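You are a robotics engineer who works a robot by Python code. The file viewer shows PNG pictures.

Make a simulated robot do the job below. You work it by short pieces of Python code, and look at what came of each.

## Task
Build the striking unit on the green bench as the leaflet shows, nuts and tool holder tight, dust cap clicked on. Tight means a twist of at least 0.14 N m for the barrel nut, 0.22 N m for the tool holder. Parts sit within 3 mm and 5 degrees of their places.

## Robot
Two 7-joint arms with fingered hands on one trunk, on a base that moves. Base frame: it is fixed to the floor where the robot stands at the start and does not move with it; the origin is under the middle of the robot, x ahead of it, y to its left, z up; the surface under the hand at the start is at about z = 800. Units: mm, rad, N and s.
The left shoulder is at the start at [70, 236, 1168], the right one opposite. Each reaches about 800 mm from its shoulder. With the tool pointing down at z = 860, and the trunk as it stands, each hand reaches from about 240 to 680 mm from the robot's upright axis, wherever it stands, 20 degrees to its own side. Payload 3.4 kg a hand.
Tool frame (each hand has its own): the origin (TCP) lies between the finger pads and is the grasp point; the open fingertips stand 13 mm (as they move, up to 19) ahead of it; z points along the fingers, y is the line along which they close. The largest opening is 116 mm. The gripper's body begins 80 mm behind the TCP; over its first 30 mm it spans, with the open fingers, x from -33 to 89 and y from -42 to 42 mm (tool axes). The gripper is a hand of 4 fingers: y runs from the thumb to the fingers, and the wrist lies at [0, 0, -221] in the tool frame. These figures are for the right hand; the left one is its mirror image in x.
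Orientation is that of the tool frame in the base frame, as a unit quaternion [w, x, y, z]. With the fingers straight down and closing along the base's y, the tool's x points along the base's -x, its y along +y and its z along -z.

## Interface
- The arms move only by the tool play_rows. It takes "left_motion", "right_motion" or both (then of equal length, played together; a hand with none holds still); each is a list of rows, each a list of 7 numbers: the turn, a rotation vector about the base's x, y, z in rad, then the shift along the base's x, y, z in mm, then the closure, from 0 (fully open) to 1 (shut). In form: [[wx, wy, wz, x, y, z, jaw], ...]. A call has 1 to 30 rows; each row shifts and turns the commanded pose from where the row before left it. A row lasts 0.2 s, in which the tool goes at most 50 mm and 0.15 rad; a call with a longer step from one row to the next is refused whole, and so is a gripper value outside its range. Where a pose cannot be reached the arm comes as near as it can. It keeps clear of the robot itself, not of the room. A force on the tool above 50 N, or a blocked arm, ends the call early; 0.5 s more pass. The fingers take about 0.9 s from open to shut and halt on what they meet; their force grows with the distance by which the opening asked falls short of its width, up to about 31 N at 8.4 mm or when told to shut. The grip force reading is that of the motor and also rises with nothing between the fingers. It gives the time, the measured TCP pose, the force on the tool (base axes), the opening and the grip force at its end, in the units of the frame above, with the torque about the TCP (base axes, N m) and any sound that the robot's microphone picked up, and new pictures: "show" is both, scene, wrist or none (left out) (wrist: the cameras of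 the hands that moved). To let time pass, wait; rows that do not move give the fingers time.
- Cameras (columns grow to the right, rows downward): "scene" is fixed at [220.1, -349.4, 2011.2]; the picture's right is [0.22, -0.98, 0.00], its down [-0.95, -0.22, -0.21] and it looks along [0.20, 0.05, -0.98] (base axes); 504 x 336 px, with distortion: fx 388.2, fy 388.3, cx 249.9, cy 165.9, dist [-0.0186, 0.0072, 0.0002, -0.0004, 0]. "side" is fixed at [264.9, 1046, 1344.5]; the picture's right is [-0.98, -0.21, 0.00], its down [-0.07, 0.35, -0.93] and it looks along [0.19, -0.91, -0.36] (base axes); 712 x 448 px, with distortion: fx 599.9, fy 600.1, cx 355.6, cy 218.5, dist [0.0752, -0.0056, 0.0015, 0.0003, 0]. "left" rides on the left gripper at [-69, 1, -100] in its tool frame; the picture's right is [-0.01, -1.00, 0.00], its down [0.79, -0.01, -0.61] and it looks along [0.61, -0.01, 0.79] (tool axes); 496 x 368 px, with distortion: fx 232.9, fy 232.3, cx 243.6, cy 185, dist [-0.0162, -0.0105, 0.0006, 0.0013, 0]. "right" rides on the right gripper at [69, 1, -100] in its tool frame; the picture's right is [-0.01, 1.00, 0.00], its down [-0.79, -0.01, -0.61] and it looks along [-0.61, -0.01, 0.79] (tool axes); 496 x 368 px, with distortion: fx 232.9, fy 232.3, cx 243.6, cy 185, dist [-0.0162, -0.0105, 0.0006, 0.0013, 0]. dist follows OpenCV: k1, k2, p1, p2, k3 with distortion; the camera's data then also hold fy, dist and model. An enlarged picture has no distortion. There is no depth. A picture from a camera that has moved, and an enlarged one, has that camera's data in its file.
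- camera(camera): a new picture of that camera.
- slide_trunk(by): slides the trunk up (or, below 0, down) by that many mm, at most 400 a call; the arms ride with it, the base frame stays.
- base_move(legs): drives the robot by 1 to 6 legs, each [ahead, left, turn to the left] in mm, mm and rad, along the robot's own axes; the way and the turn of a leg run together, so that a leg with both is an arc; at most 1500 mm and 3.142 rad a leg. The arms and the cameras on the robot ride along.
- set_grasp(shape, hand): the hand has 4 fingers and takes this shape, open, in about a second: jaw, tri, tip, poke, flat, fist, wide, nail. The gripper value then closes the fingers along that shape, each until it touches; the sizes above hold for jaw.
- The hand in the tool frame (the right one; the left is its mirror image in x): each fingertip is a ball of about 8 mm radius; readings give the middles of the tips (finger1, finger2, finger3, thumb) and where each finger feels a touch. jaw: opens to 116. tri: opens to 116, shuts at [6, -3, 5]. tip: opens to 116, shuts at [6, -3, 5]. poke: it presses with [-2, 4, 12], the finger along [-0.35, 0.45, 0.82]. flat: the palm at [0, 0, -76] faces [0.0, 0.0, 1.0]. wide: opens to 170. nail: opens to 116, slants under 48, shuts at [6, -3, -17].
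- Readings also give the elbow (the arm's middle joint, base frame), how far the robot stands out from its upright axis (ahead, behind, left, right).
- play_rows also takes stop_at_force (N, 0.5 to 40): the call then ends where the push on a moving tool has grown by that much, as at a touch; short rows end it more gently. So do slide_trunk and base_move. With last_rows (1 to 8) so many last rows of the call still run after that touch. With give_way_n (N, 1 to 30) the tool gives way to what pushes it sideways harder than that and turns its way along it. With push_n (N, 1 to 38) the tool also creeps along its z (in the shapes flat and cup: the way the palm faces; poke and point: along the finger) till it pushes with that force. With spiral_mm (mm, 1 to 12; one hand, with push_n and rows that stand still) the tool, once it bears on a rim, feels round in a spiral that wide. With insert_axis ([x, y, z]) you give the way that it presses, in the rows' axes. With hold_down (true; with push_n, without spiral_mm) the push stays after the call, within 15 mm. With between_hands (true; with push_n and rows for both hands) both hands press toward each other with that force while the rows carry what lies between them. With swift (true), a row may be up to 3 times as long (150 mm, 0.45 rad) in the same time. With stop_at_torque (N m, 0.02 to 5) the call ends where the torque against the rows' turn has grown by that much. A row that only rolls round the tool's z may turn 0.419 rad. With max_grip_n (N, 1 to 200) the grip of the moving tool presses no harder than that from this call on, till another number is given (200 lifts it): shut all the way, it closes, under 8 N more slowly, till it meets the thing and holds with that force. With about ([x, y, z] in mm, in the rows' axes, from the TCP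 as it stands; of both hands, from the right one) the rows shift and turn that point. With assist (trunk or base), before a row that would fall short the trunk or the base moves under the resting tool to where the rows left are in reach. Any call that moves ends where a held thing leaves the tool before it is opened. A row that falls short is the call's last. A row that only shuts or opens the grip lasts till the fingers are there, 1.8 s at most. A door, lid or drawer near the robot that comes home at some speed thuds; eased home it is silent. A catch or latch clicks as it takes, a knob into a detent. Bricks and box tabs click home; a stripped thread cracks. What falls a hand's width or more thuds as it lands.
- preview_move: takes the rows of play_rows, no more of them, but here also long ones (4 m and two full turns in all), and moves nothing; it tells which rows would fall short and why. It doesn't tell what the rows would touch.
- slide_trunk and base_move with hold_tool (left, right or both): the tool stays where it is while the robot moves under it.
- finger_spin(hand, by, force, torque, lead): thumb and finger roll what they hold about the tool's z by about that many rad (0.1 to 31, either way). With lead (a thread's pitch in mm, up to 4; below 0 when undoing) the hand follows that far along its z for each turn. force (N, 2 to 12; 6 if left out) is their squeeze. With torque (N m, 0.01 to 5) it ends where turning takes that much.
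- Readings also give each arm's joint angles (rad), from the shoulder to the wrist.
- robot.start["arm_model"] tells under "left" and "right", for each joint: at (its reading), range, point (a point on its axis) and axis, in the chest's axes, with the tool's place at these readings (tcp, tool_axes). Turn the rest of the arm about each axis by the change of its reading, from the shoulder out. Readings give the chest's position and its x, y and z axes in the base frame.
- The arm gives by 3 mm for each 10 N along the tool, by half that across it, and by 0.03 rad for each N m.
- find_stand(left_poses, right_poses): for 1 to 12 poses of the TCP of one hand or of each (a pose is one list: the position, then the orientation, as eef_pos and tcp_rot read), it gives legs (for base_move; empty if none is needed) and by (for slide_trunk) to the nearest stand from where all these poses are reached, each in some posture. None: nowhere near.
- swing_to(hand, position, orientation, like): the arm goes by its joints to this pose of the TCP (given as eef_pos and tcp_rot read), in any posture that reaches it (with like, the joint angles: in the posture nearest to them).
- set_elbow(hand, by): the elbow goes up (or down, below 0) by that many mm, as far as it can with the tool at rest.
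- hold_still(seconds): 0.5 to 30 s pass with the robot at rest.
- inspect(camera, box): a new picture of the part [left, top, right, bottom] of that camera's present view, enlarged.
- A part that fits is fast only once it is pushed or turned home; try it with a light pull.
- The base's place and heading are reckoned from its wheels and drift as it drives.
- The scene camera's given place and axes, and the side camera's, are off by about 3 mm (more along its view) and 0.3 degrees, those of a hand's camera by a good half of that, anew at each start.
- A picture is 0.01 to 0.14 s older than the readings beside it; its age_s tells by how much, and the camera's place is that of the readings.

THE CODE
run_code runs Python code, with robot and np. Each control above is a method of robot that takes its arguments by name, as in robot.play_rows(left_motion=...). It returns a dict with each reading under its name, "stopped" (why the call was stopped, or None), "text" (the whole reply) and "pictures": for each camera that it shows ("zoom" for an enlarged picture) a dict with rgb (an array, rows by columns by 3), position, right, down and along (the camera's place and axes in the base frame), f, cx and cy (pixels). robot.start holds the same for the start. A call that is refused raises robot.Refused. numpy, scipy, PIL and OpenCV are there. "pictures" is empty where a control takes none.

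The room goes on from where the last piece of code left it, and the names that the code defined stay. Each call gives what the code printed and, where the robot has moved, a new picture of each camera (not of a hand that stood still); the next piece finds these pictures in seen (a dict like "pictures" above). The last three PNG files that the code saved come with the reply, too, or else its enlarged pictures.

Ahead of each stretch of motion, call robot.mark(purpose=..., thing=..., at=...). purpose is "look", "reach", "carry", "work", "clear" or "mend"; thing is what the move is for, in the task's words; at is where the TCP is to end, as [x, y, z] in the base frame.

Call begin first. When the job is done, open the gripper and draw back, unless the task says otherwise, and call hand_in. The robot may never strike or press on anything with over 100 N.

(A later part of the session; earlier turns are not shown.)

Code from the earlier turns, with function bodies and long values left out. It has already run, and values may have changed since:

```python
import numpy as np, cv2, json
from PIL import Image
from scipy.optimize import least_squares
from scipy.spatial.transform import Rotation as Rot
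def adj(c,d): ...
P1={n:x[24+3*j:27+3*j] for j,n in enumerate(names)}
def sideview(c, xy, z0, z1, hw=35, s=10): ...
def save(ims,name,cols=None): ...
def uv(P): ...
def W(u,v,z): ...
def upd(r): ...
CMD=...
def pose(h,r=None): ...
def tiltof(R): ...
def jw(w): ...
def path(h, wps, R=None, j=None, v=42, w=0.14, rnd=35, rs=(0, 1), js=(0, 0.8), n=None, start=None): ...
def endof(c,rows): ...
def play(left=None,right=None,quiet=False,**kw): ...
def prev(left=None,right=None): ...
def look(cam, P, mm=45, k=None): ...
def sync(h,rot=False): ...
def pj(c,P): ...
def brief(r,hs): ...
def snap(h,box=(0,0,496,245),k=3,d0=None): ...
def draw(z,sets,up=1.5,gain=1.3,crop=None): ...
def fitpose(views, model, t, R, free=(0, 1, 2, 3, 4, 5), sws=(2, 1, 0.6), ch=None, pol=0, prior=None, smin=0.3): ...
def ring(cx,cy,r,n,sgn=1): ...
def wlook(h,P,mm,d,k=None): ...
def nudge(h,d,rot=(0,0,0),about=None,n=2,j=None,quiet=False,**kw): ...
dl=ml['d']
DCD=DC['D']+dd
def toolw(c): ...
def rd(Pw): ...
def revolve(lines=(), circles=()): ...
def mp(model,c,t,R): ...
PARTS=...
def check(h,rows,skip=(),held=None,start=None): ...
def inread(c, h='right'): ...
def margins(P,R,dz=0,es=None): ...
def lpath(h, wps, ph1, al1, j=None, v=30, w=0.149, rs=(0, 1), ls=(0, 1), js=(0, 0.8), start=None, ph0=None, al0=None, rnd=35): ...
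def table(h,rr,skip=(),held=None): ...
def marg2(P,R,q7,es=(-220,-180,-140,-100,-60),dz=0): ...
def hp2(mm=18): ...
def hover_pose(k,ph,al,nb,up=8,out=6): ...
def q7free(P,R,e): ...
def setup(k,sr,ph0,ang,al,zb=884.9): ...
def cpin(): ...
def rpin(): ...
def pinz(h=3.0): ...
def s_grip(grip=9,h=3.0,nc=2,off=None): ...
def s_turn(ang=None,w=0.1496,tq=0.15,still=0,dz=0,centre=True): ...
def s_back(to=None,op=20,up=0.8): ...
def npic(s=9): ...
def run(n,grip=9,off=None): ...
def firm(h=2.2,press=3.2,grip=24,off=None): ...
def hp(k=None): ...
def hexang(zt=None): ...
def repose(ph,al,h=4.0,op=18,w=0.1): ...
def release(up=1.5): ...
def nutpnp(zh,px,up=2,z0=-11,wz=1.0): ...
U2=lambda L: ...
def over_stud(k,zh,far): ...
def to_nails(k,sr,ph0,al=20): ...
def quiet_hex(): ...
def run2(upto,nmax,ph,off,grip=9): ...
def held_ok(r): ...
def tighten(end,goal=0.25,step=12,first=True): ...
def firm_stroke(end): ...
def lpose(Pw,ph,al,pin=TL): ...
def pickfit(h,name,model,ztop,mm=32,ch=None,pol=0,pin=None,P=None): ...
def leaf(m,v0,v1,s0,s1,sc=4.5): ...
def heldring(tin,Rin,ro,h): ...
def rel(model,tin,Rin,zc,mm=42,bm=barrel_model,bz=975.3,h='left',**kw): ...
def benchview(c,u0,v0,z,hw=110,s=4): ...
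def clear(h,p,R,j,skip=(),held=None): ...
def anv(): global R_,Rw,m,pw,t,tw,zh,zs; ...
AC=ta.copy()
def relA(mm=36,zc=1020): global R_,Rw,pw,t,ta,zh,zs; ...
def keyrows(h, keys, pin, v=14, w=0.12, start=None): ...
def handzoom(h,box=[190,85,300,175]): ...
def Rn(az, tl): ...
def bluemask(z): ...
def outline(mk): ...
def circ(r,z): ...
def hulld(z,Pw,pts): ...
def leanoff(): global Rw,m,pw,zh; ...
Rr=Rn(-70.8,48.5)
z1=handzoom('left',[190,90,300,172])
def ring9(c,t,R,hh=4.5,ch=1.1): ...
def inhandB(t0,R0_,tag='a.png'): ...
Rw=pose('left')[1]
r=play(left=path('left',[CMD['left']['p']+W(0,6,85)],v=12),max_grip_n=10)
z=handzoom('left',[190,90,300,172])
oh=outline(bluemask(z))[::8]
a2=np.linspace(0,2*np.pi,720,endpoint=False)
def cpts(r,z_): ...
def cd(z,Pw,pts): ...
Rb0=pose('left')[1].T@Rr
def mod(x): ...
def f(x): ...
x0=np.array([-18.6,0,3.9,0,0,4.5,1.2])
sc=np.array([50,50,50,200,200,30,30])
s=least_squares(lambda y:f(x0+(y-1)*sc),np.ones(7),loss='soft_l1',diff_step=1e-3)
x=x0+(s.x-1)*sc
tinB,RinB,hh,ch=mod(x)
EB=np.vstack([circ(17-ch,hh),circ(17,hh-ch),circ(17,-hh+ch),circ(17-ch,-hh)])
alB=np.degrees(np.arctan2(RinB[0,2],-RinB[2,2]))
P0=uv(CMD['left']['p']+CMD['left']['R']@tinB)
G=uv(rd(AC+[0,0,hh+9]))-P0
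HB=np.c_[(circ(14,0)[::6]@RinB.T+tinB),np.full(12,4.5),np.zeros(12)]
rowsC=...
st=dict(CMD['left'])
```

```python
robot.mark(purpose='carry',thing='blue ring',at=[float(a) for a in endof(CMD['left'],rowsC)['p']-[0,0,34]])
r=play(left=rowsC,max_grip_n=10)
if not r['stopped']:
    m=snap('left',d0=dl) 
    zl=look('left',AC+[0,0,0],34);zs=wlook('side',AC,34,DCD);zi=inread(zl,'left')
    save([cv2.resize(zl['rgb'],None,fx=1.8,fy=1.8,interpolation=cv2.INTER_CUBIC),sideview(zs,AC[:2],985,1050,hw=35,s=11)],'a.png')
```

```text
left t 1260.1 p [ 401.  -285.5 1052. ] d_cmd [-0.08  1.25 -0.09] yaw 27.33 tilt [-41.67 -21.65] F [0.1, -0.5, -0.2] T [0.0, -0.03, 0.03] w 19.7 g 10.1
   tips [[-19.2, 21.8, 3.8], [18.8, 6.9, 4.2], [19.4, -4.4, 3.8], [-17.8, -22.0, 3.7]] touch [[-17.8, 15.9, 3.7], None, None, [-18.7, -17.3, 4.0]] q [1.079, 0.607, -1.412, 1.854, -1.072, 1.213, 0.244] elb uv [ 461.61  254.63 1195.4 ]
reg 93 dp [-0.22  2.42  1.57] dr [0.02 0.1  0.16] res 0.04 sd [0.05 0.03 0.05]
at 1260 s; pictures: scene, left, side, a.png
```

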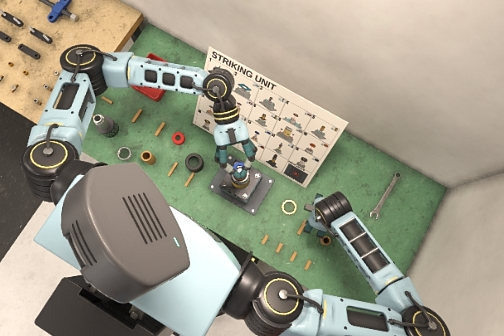

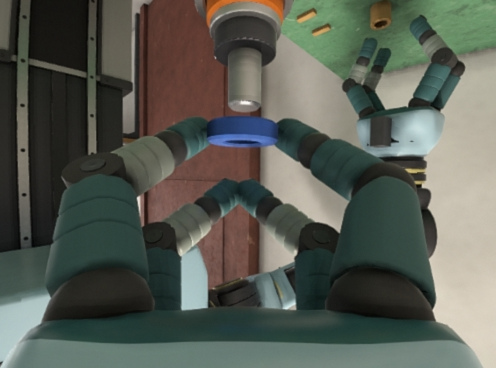

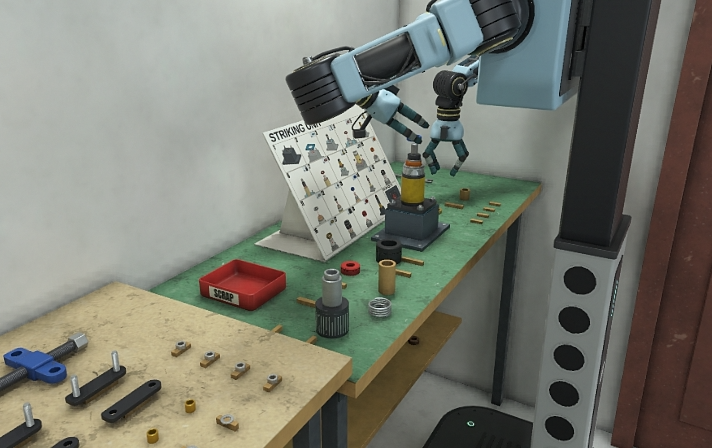

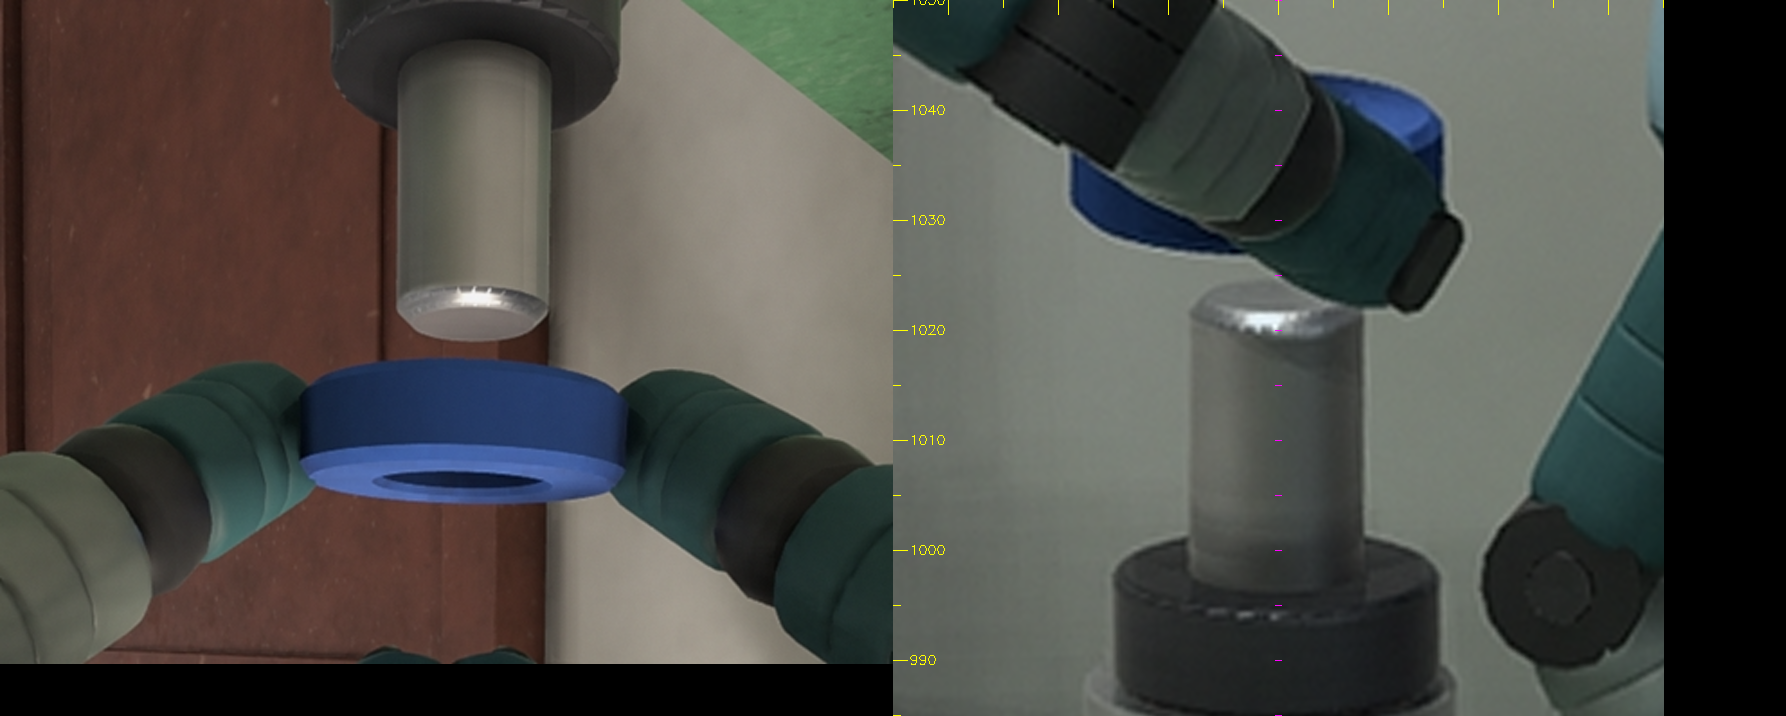

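```python
def two(side_mm,hand_mm):
    d=AC[:2]-np.array(zs['position'])[:2];d/=np.linalg.norm(d);rt=np.array([d[1],-d[0]]);rh=np.array(zl['right'])[:2]
    return np.r_[np.linalg.solve(np.array([rt,rh/np.linalg.norm(rh)]),[side_mm,hand_mm]),0]
e=two(-1.7,-0.9);print('ring off',uv(e))
d=-e;d[2]=-6
r=nudge('left',d,n=3,max_grip_n=10)
def two_look(zc=1018):
    global zl,zs
    zl=look('left',np.r_[AC[:2],zc],34);zs=wlook('side',np.r_[AC[:2],zc],34,DCD)
    save([cv2.resize(zl['rgb'],None,fx=1.8,fy=1.8,interpolation=cv2.INTER_CUBIC),sideview(zs,AC[:2],980,1045,hw=35,s=11)],'a.png')
two_look()
```

```text
ring off [0.89 2.19 0.  ]
left t 1261.1 p [ 398.9 -286.2 1045.1] d_cmd [-0.67  2.37 -0.99] yaw 27.54 tilt [-41.66 -21.72] F [0.3, -0.5, -0.3] T [0.0, -0.01, 0.0] w 19.7 g 10.5
   tips [[-19.2, 21.8, 3.8], [18.8, 6.9, 4.2], [19.4, -4.4, 3.8], [-17.8, -22.0, 3.7]] touch [[-18.0, 15.9, 3.9], None, None, [-18.0, -17.2, 4.0]] q [1.068, 0.602, -1.421, 1.848, -1.084, 1.201, 0.237] elb uv [ 465.4   254.27 1194.3 ]
   moved uv [-1.79 -1.31 -6.9 ] asked [-0.89 -2.19 -6.  ]
at 1261 s; pictures: scene, left, side, a.png
```

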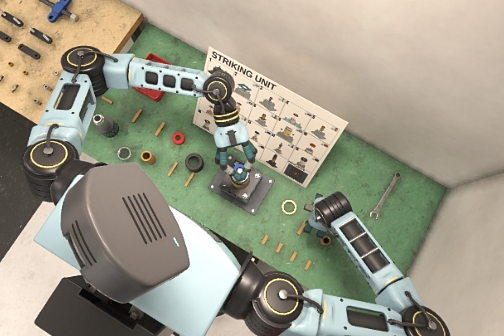

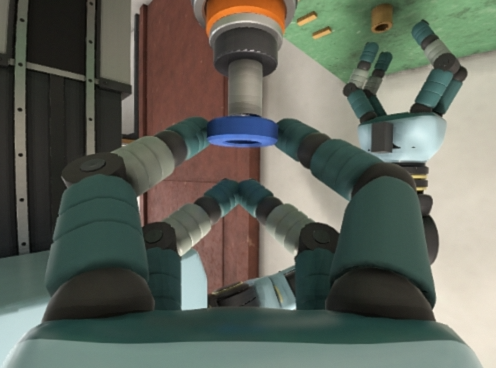

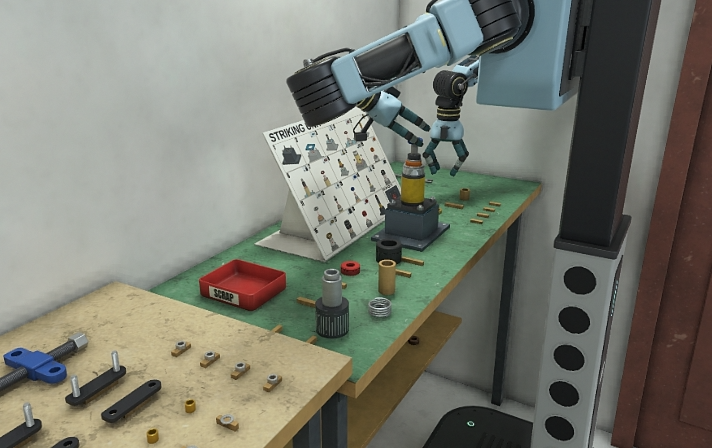

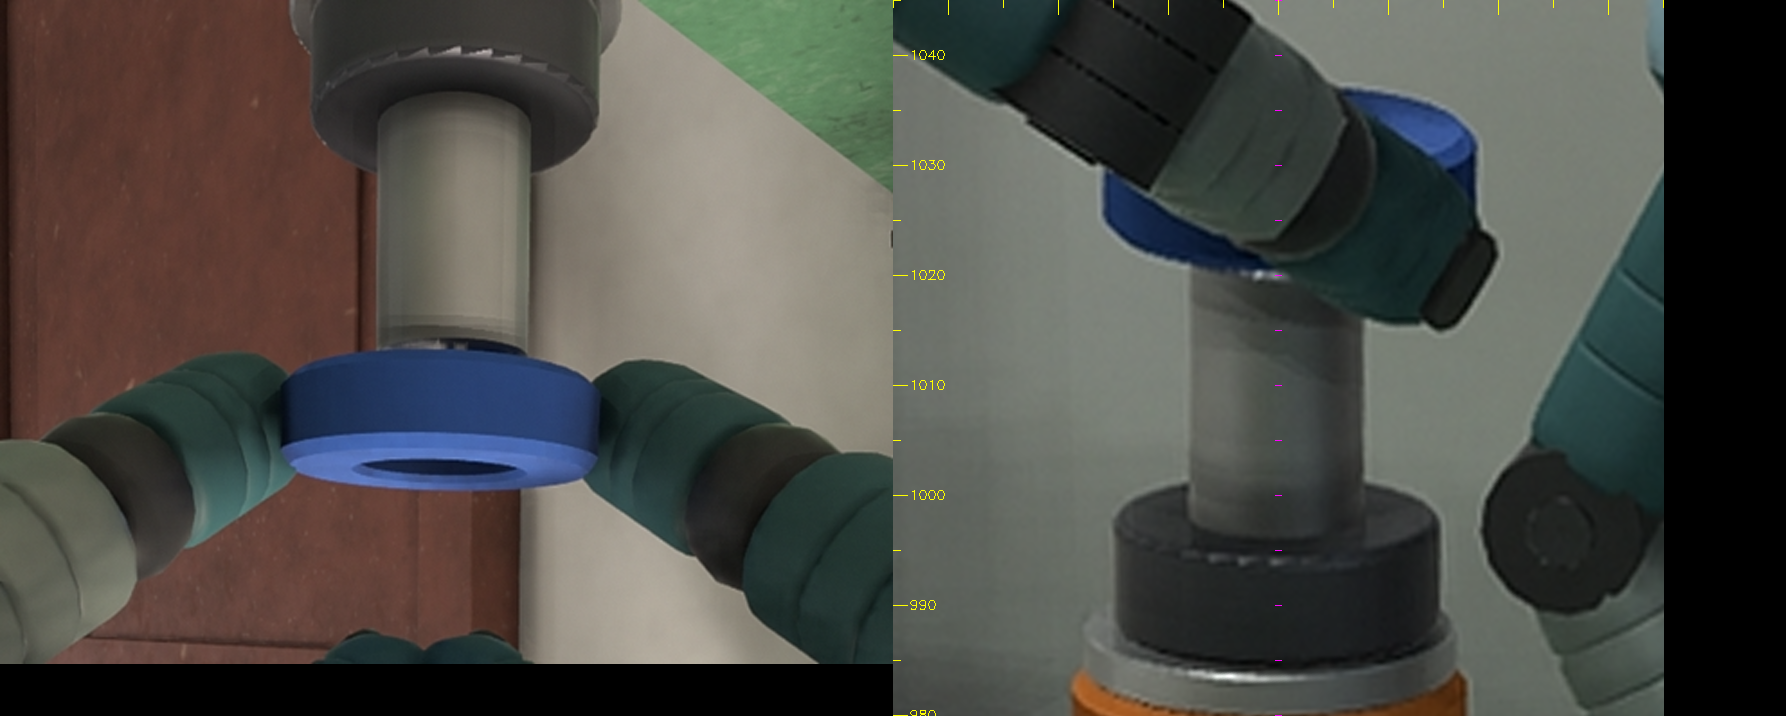

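```python
e=two(1.2,-1.35);print(uv(e));d=-0.8*e
r=play(left=[[0,0,0,d[0],d[1],-0.5,1],[0,0,0,0,0,-1.5,1],[0,0,0,0,0,-2,1],[0,0,0,0,0,-2,1],[0,0,0,0,0,-2,1],[0,0,0,0,0,-3,1],[0,0,0,0,0,-3,1]],max_grip_n=10,stop_at_force=3)
if r['stopped']: sync('left')
two_look(1012)
```

```text
[-1.49  0.41  0.  ]
left t 1263.0 p [ 399.5 -288.4 1030.2] d_cmd [-1.1   0.84 -1.89] yaw 27.45 tilt [-41.63 -21.81] F [1.4, 0.9, 0.2] T [0.02, -0.02, 0.01] w 19.7 g 9.8
   tips [[-19.0, 20.7, 4.3], [18.8, 6.9, 4.2], [19.4, -4.4, 3.8], [-17.8, -22.0, 3.7]] touch [[-18.2, 15.8, 3.4], None, None, [-19.0, -16.8, 4.3]] q [1.047, 0.588, -1.435, 1.819, -1.1, 1.194, 0.209] elb uv [ 459.49  251.43 1185.9 ]
at 1263 s; pictures: scene, left, side, a.png
```

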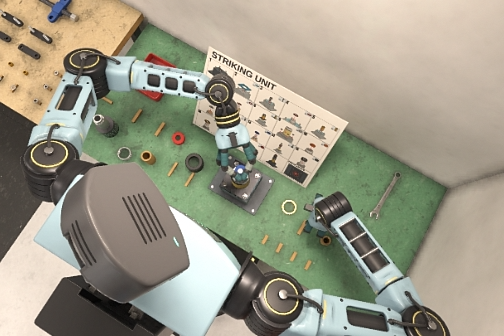

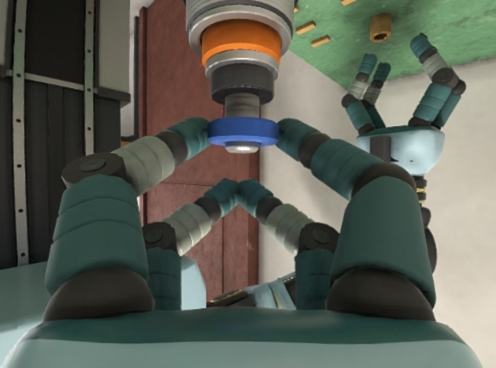

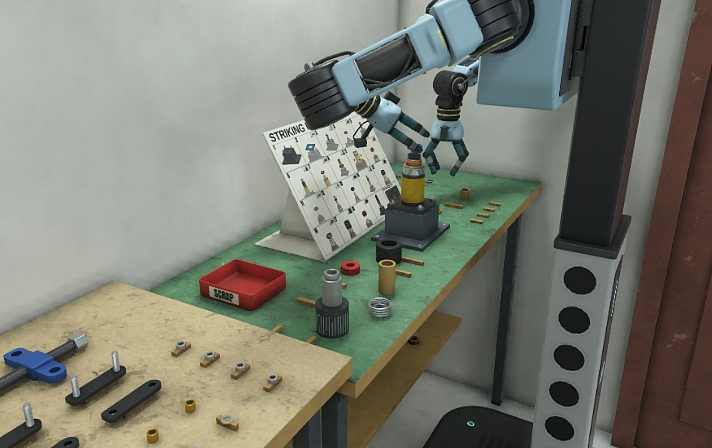

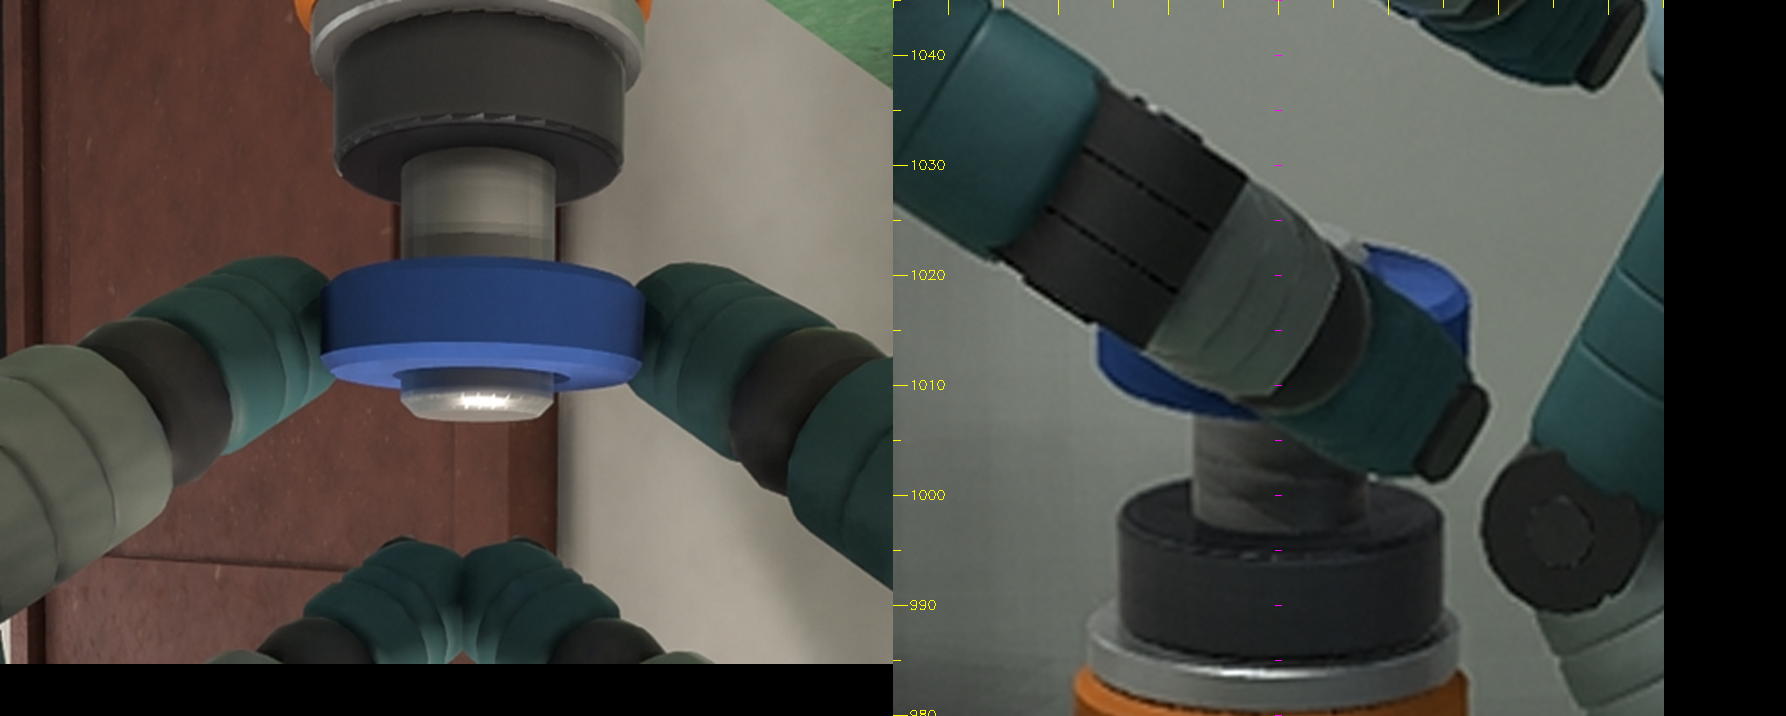

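```python
d=-0.8*two(0.7,0.3)
r=play(left=[[0,0,0,d[0],d[1],-3,1],[0,0,0,0,0,-3,1],[0,0,0,0,0,-3,1],[0,0,0,0,0,-2,1],[0,0,0,0,0,-1.3,1]],max_grip_n=10,stop_at_force=3)
if r['stopped']: sync('left')
two_look(1005)
```

```text
left t 1264.4 p [ 399.3 -287.3 1018.3] d_cmd [-1.81  1.4  -1.49] yaw 27.37 tilt [-41.69 -21.68] F [-0.4, 0.0, 0.6] T [0.05, -0.03, 0.03] w 19.7 g 9.2
   tips [[-19.0, 20.7, 4.3], [18.8, 6.9, 4.2], [19.4, -4.4, 3.8], [-17.9, -23.2, 4.2]] touch [[-18.3, 16.1, 4.3], None, None, [-18.5, -17.1, 3.6]] q [1.028, 0.586, -1.445, 1.798, -1.11, 1.187, 0.183] elb uv [ 456.44  247.51 1184.5 ]
at 1264 s; pictures: scene, left, side, a.png
```

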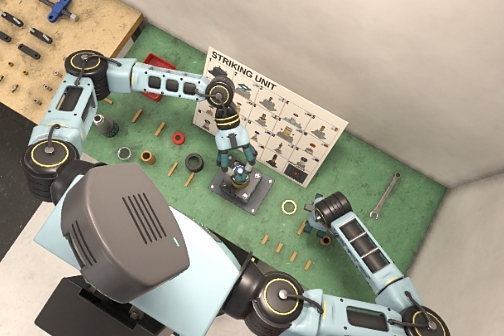

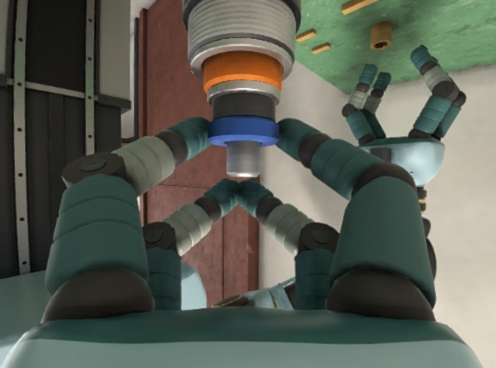

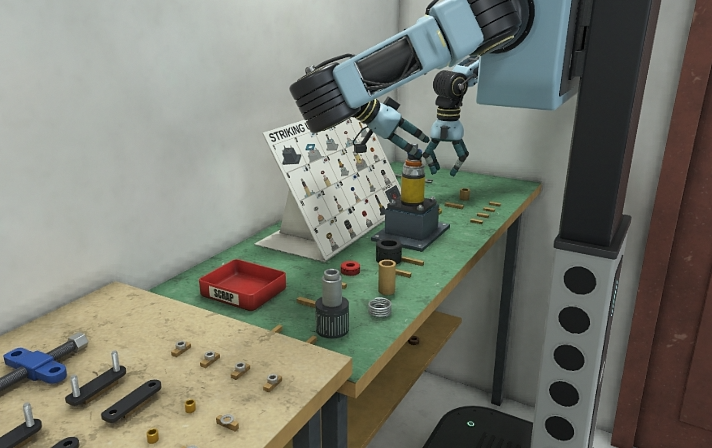

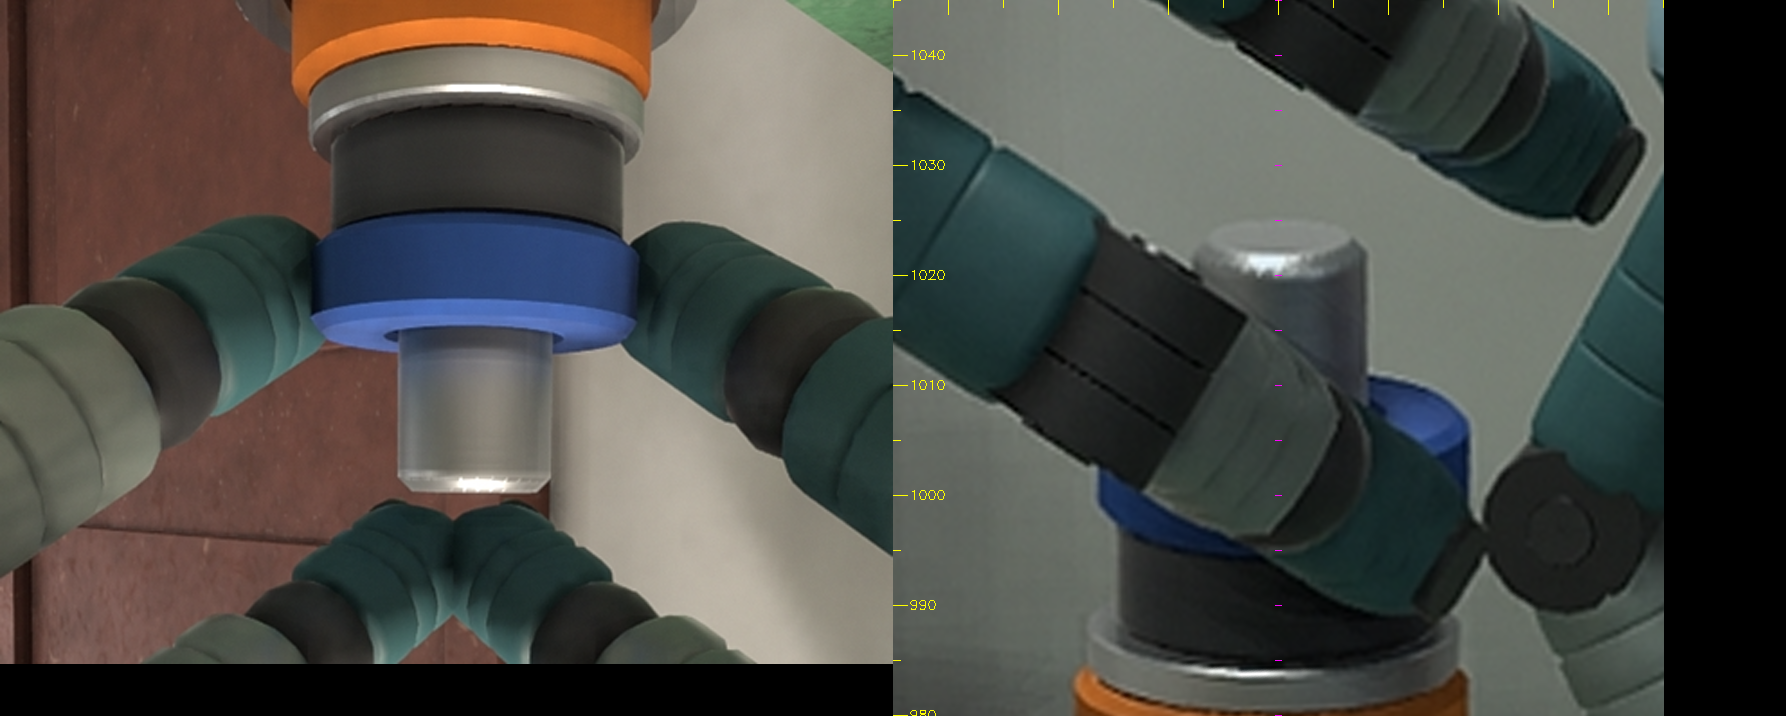

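```python
robot.mark(purpose='clear',thing='blue ring',at=[float(a) for a in pose('left')[0]])
r=upd(robot.set_grasp(shape='jaw',hand='left'));CMD['left']['j']=0.0;brief(r,['left'])
TOWER=[(27,954),(24.3,975.5),(18,1007.2),(8,1023.4)]
two_look(1000)
zs2=wlook('side',np.r_[P1['holder'][:2],855],70,DCD);Image.fromarray(sideview(zs2,P1['holder'][:2],790,925,hw=45,s=7)).save('b.png')
p0=CMD['left']['p'];phH=100
pHd,RHd=lpose(np.r_[P1['holder'][:2],912+22],phH,0,pin=np.array([0,0,5.]))
rowsH=lpath('left',[p0+W(22,35,28),W(520,110,1040),pHd+W(45,-25,45),pHd],phH,0,j=jw(72),v=42,rs=(0.1,0.9),ls=(0.08,0.8),js=(0.3,0.9),rnd=70)
check('left',rowsH);table('left',rowsH);prev(left=rowsH)
```

```text
left t 1265.3 p [ 399.8 -287.5 1017.8] d_cmd [-1.31  1.2  -1.99] yaw 27.37 tilt [-41.69 -21.68] F [0.5, -0.2, -0.1] T [0.04, 0.01, 0.02] w 115.8 g 0.0
   tips [[-18.9, 62.9, 5.9], [19.0, 60.2, 7.0], [19.7, -60.8, 7.0], [-18.0, -64.3, 4.7]] touch None q [1.028, 0.585, -1.445, 1.796, -1.11, 1.187, 0.182] elb uv [ 457.67  252.53 1183.2 ]
left 14 rows; nearest [('holder', (21.4, 14)), ('tower', (38.2, 1)), ('leaflet', (85.6, 2)), ('bench2', (107.6, 14))] wrist dist 272 410
1 [ 478. -140. 1030.] phi 45 wd 410 [(40, 'tower'), (87, 'leaflet'), (114, 'studs')]
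2 [ 491. -103. 1042.] phi 46 wd 400 [(48, 'tower'), (86, 'leaflet'), (133, 'studs')]
3 [ 499.  -62. 1046.] phi 51 wd 372 [(65, 'tower'), (96, 'leaflet'), (137, 'studs')]
4 [ 504.  -21. 1044.] phi 56 wd 349 [(92, 'tower'), (104, 'leaflet'), (152, 'studs')]
5 [ 509.   20. 1043.] phi 62 wd 330 [(99, 'leaflet'), (127, 'tower'), (175, 'base')]
6 [ 513.   61. 1041.] phi 67 wd 317 [(95, 'leaflet'), (167, 'tower'), (172, 'pstand')]
7 [ 513.  102. 1037.] phi 72 wd 304 [(96, 'leaflet'), (165, 'pstand'), (187, 'holder')]
8 [ 507.  142. 1028.] phi 78 wd 292 [(112, 'leaflet'), (155, 'holder'), (158, 'pstand')]
9 [ 495.  180. 1017.] phi 83 wd 280 [(123, 'holder'), (130, 'leaflet'), (152, 'pstand')]
10 [ 482.  217. 1005.] phi 89 wd 273 [(94, 'holder'), (143, 'pstand'), (157, 'leaflet')]
11 [468. 254. 991.] phi 94 wd 272 [(70, 'holder'), (140, 'pstand'), (158, 'tray')]
12 [448. 285. 973.] phi 99 wd 281 [(50, 'holder'), (139, 'pstand'), (143, 'spring')]
13 [424. 307. 948.] phi 100 wd 289 [(26, 'holder'), (121, 'bench2'), (122, 'spring')]
14 [412. 314. 937.] phi 100 wd 292 [(21, 'holder'), (108, 'bench2'), (112, 'spring')]
preview: ['every row is in reach']
at 1265 s; pictures: scene, left, side, a.png, b.png
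```

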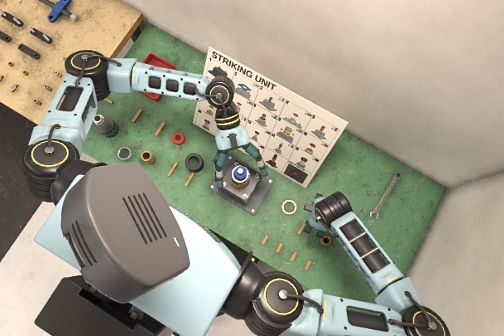

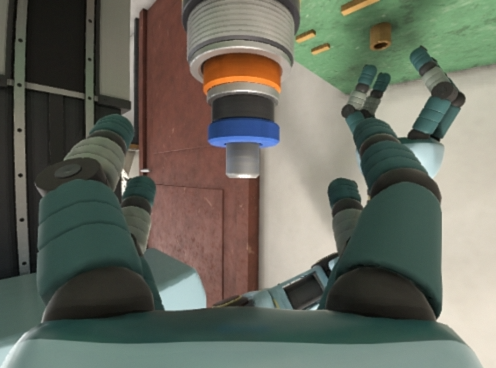

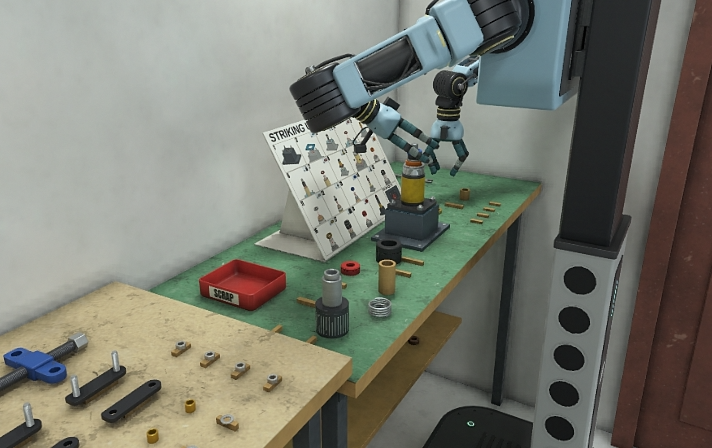

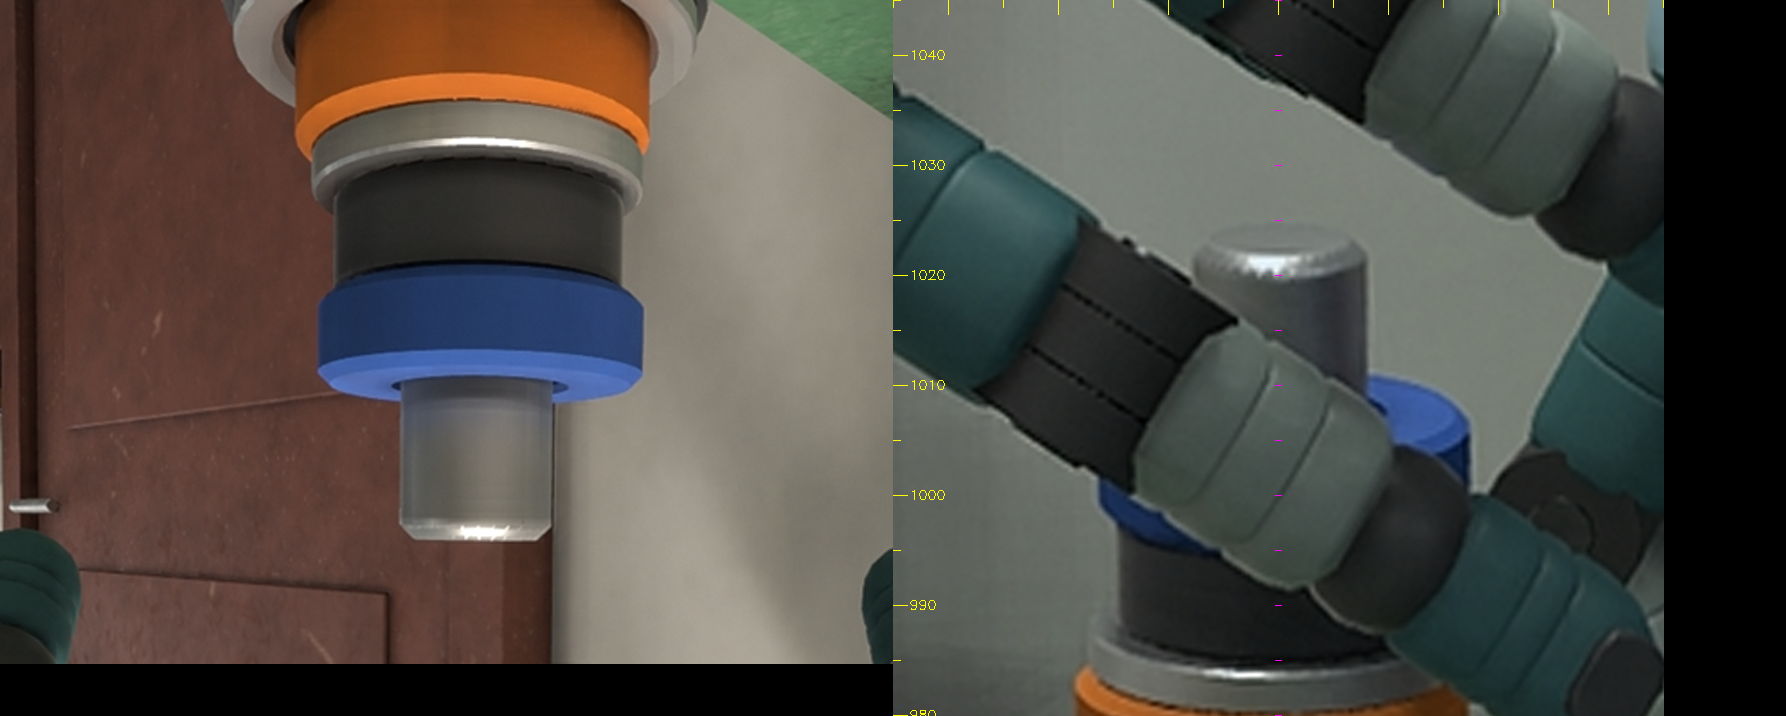

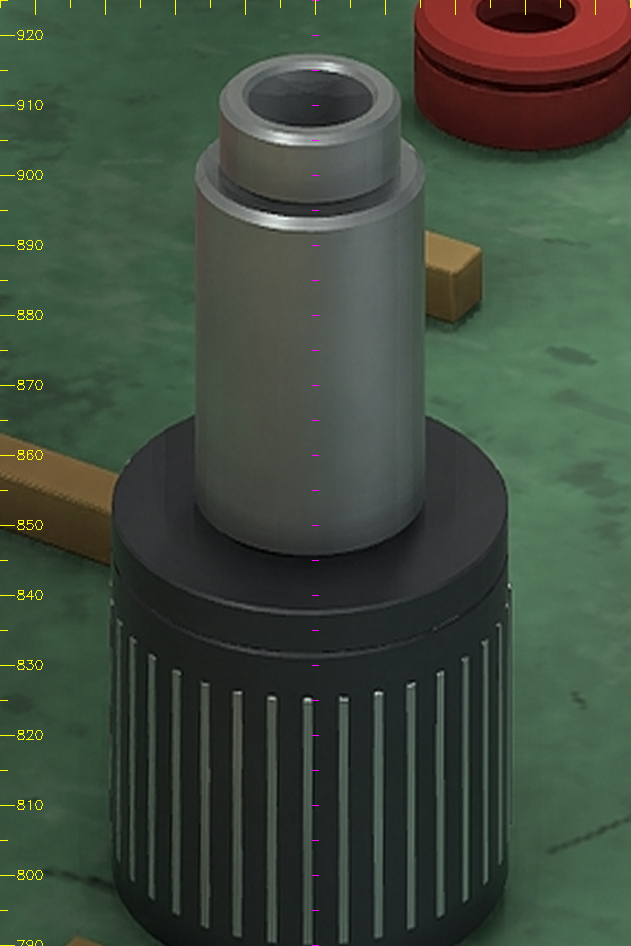

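```python
pHd,RHd=lpose(np.r_[P1['holder'][:2],885],phH,0,pin=np.array([0,0,5.]))
rowsH=lpath('left',[p0+W(22,35,28),W(520,110,1040),pHd+W(22,-14,95),pHd+W(0,0,40),pHd],phH,0,j=jw(72),v=42,rs=(0.1,0.8),ls=(0.08,0.7),js=(0.3,0.8),rnd=70)
PARTS['holder']=(PARTS['holder'][0],16.5,912);PARTS['holderb']=(PARTS['holder'][0],28.3,854)
a=check('left',rowsH)
HM=revolve([(16.25,-55,-14),(28.2,-106,-62)],[(12,0,1,'all'),(13,-1.2,1,'back'),(16.25,-12,1,'back'),(28.2,-58.6,1,'all'),(9,-0.5,-1,'front')])
if a[0]>8 and a[1]>250 and prev(left=rowsH):
    robot.mark(purpose='reach',thing='tool holder',at=[float(a) for a in pHd-[0,0,41]])
    r=play(left=rowsH,max_grip_n=25)
    m=snap('left',d0=dl);pw,Rw=toolw(adj(m,m['d']));PH=np.r_[P1['holder'][:2],912]
    zh=wlook('left',PH-[0,0,50],60,m['d']);zs=wlook('side',PH-[0,0,50],70,DCD)
    tH,_,info=fitpose([zh,zs],HM,PH,np.eye(3),free=(0,1,2),sws=(1.5,0.8,0.5));print(uv(tH),info,'off',uv(tH-pw))
    save([draw(zh,[mp(HM,zh,tH,np.eye(3))],up=1.6),draw(zs,[mp(HM,zs,tH,np.eye(3))],up=1.3)],'a.png')
```

```text
left 16 rows; nearest [('holder', (20.6, 15)), ('holderb', (28.4, 16)), ('tower', (37.9, 1)), ('spring', (68.9, 16))] wrist dist 256 410
preview: ['every row is in reach']
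left t 1269.1 p [485.4 176.1 883.7] d_cmd [-2.77  3.05 -3.92] yaw 81.97 tilt [ 0.4  -0.11] F [0.5, -0.5, 0.2] T [0.03, 0.02, -0.03] w 71.9 g 0.1
   tips [[-19.0, 43.9, 5.4], [19.1, 44.6, 4.8], [19.4, -43.9, 5.7], [-17.7, -43.6, 5.0]] touch None q [0.934, 1.84, -1.794, 2.185, -2.0, 0.798, 0.668] elb uv [ 208.58  393.43 1324.4 ]
reg 69 dp [ 0.31 -0.09  0.73] dr [-0.18  0.05  0.24] res 0.14 sd [0.07 0.05 0.03]
[410.96 317.74 912.1 ] {'n': 468, 'med': 0.58, 'inl': 0.82} off [ 2.02  0.34 24.42]
at 1269 s; pictures: scene, left, side, a.png
```

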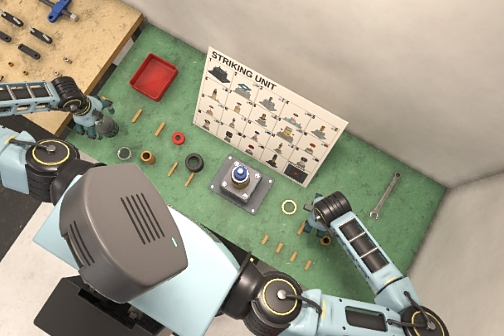

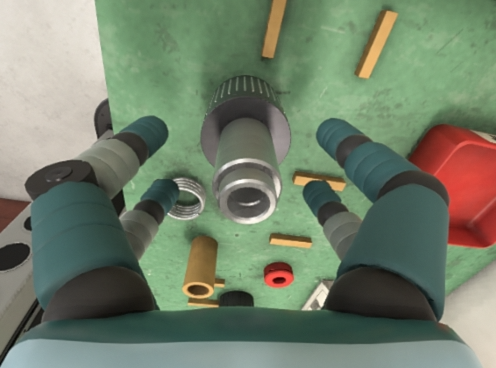

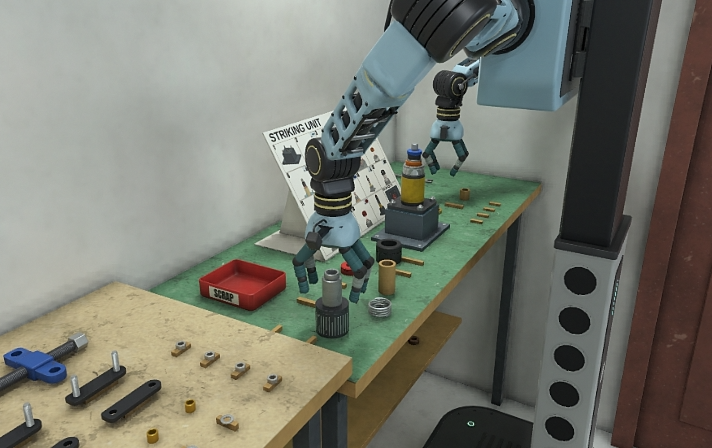

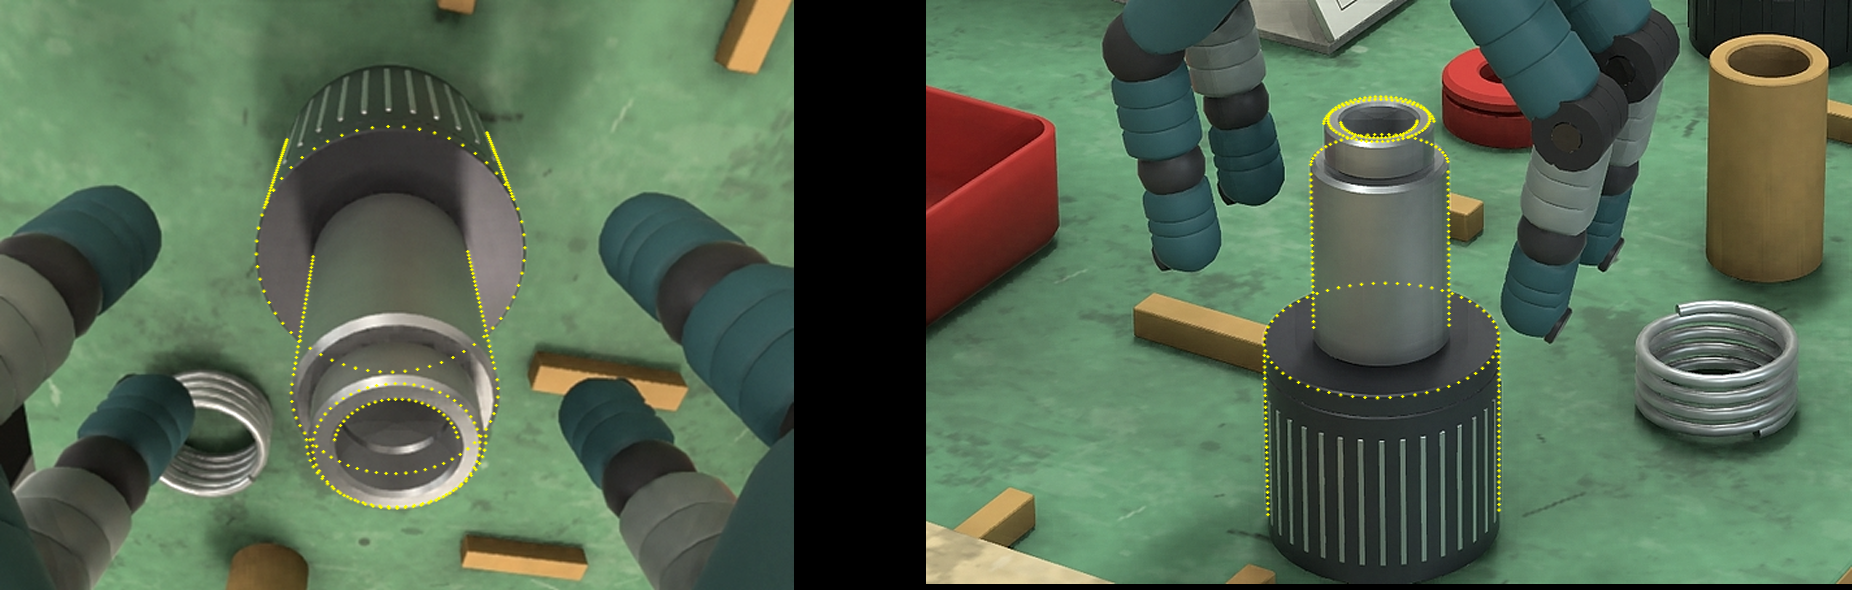

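```python
def hfit(P,views='hs',free=(0,1,2),R0_=None,mm=60):
    global m,pw,Rw,zh,zs
    m=snap('left',d0=dl);pw,Rw=toolw(adj(m,m['d']));P=P(pw,Rw) if callable(P) else P
    zh=wlook('left',P-[0,0,55],mm,m['d']);zs=wlook('side',P-[0,0,70],70,DCD)
    t,R_,info=fitpose([zh,zs],HM,P,np.eye(3) if R0_ is None else R0_,free=free,sws=(1.5,0.8,0.5));print('top',uv(t),'tilt uv',uv(np.r_[tiltof(R_),0])[:2],info,'in tool',Rw.T@(t-pw))
    save([draw(zh,[mp(HM,zh,t,R_)],up=1.6),draw(zs,[mp(HM,zs,t,R_)],up=1.3)],'a.png');return t,R_
res=pose('left')[0]-CMD['left']['p'];d=tH-pw+0.4*res;d[2]=-38.5
r=play(left=path('left',[CMD['left']['p']+d],j=jw(58),n=5),max_grip_n=25)
tH,_=hfit(tH)
```

```text
left t 1270.7 p [487.6 176.3 847.9] d_cmd [-1.49  2.33 -1.22] yaw 82.13 tilt [ 0.24 -0.1 ] F [0.8, 0.6, 0.6] T [0.03, 0.0, -0.01] w 57.2 g 0.0
   tips [[-18.5, 36.9, 4.7], [19.1, 37.4, 3.6], [18.9, -36.4, 5.5], [-18.3, -37.7, 5.4]] touch None q [0.895, 1.721, -1.845, 2.077, -2.063, 0.717, 0.735] elb uv [ 228.34  395.98 1305.9 ]
reg 42 dp [0.97 0.34 0.08] dr [-0.19  0.01  0.24] res 0.13 sd [0.06 0.14 0.04]
top [410.82 318.   912.17] tilt uv [0. 0.] {'n': 416, 'med': 0.52, 'inl': 0.82} in tool [  0.02  -0.7  -61.72]
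at 1271 s; pictures: scene, left, side, a.png
```

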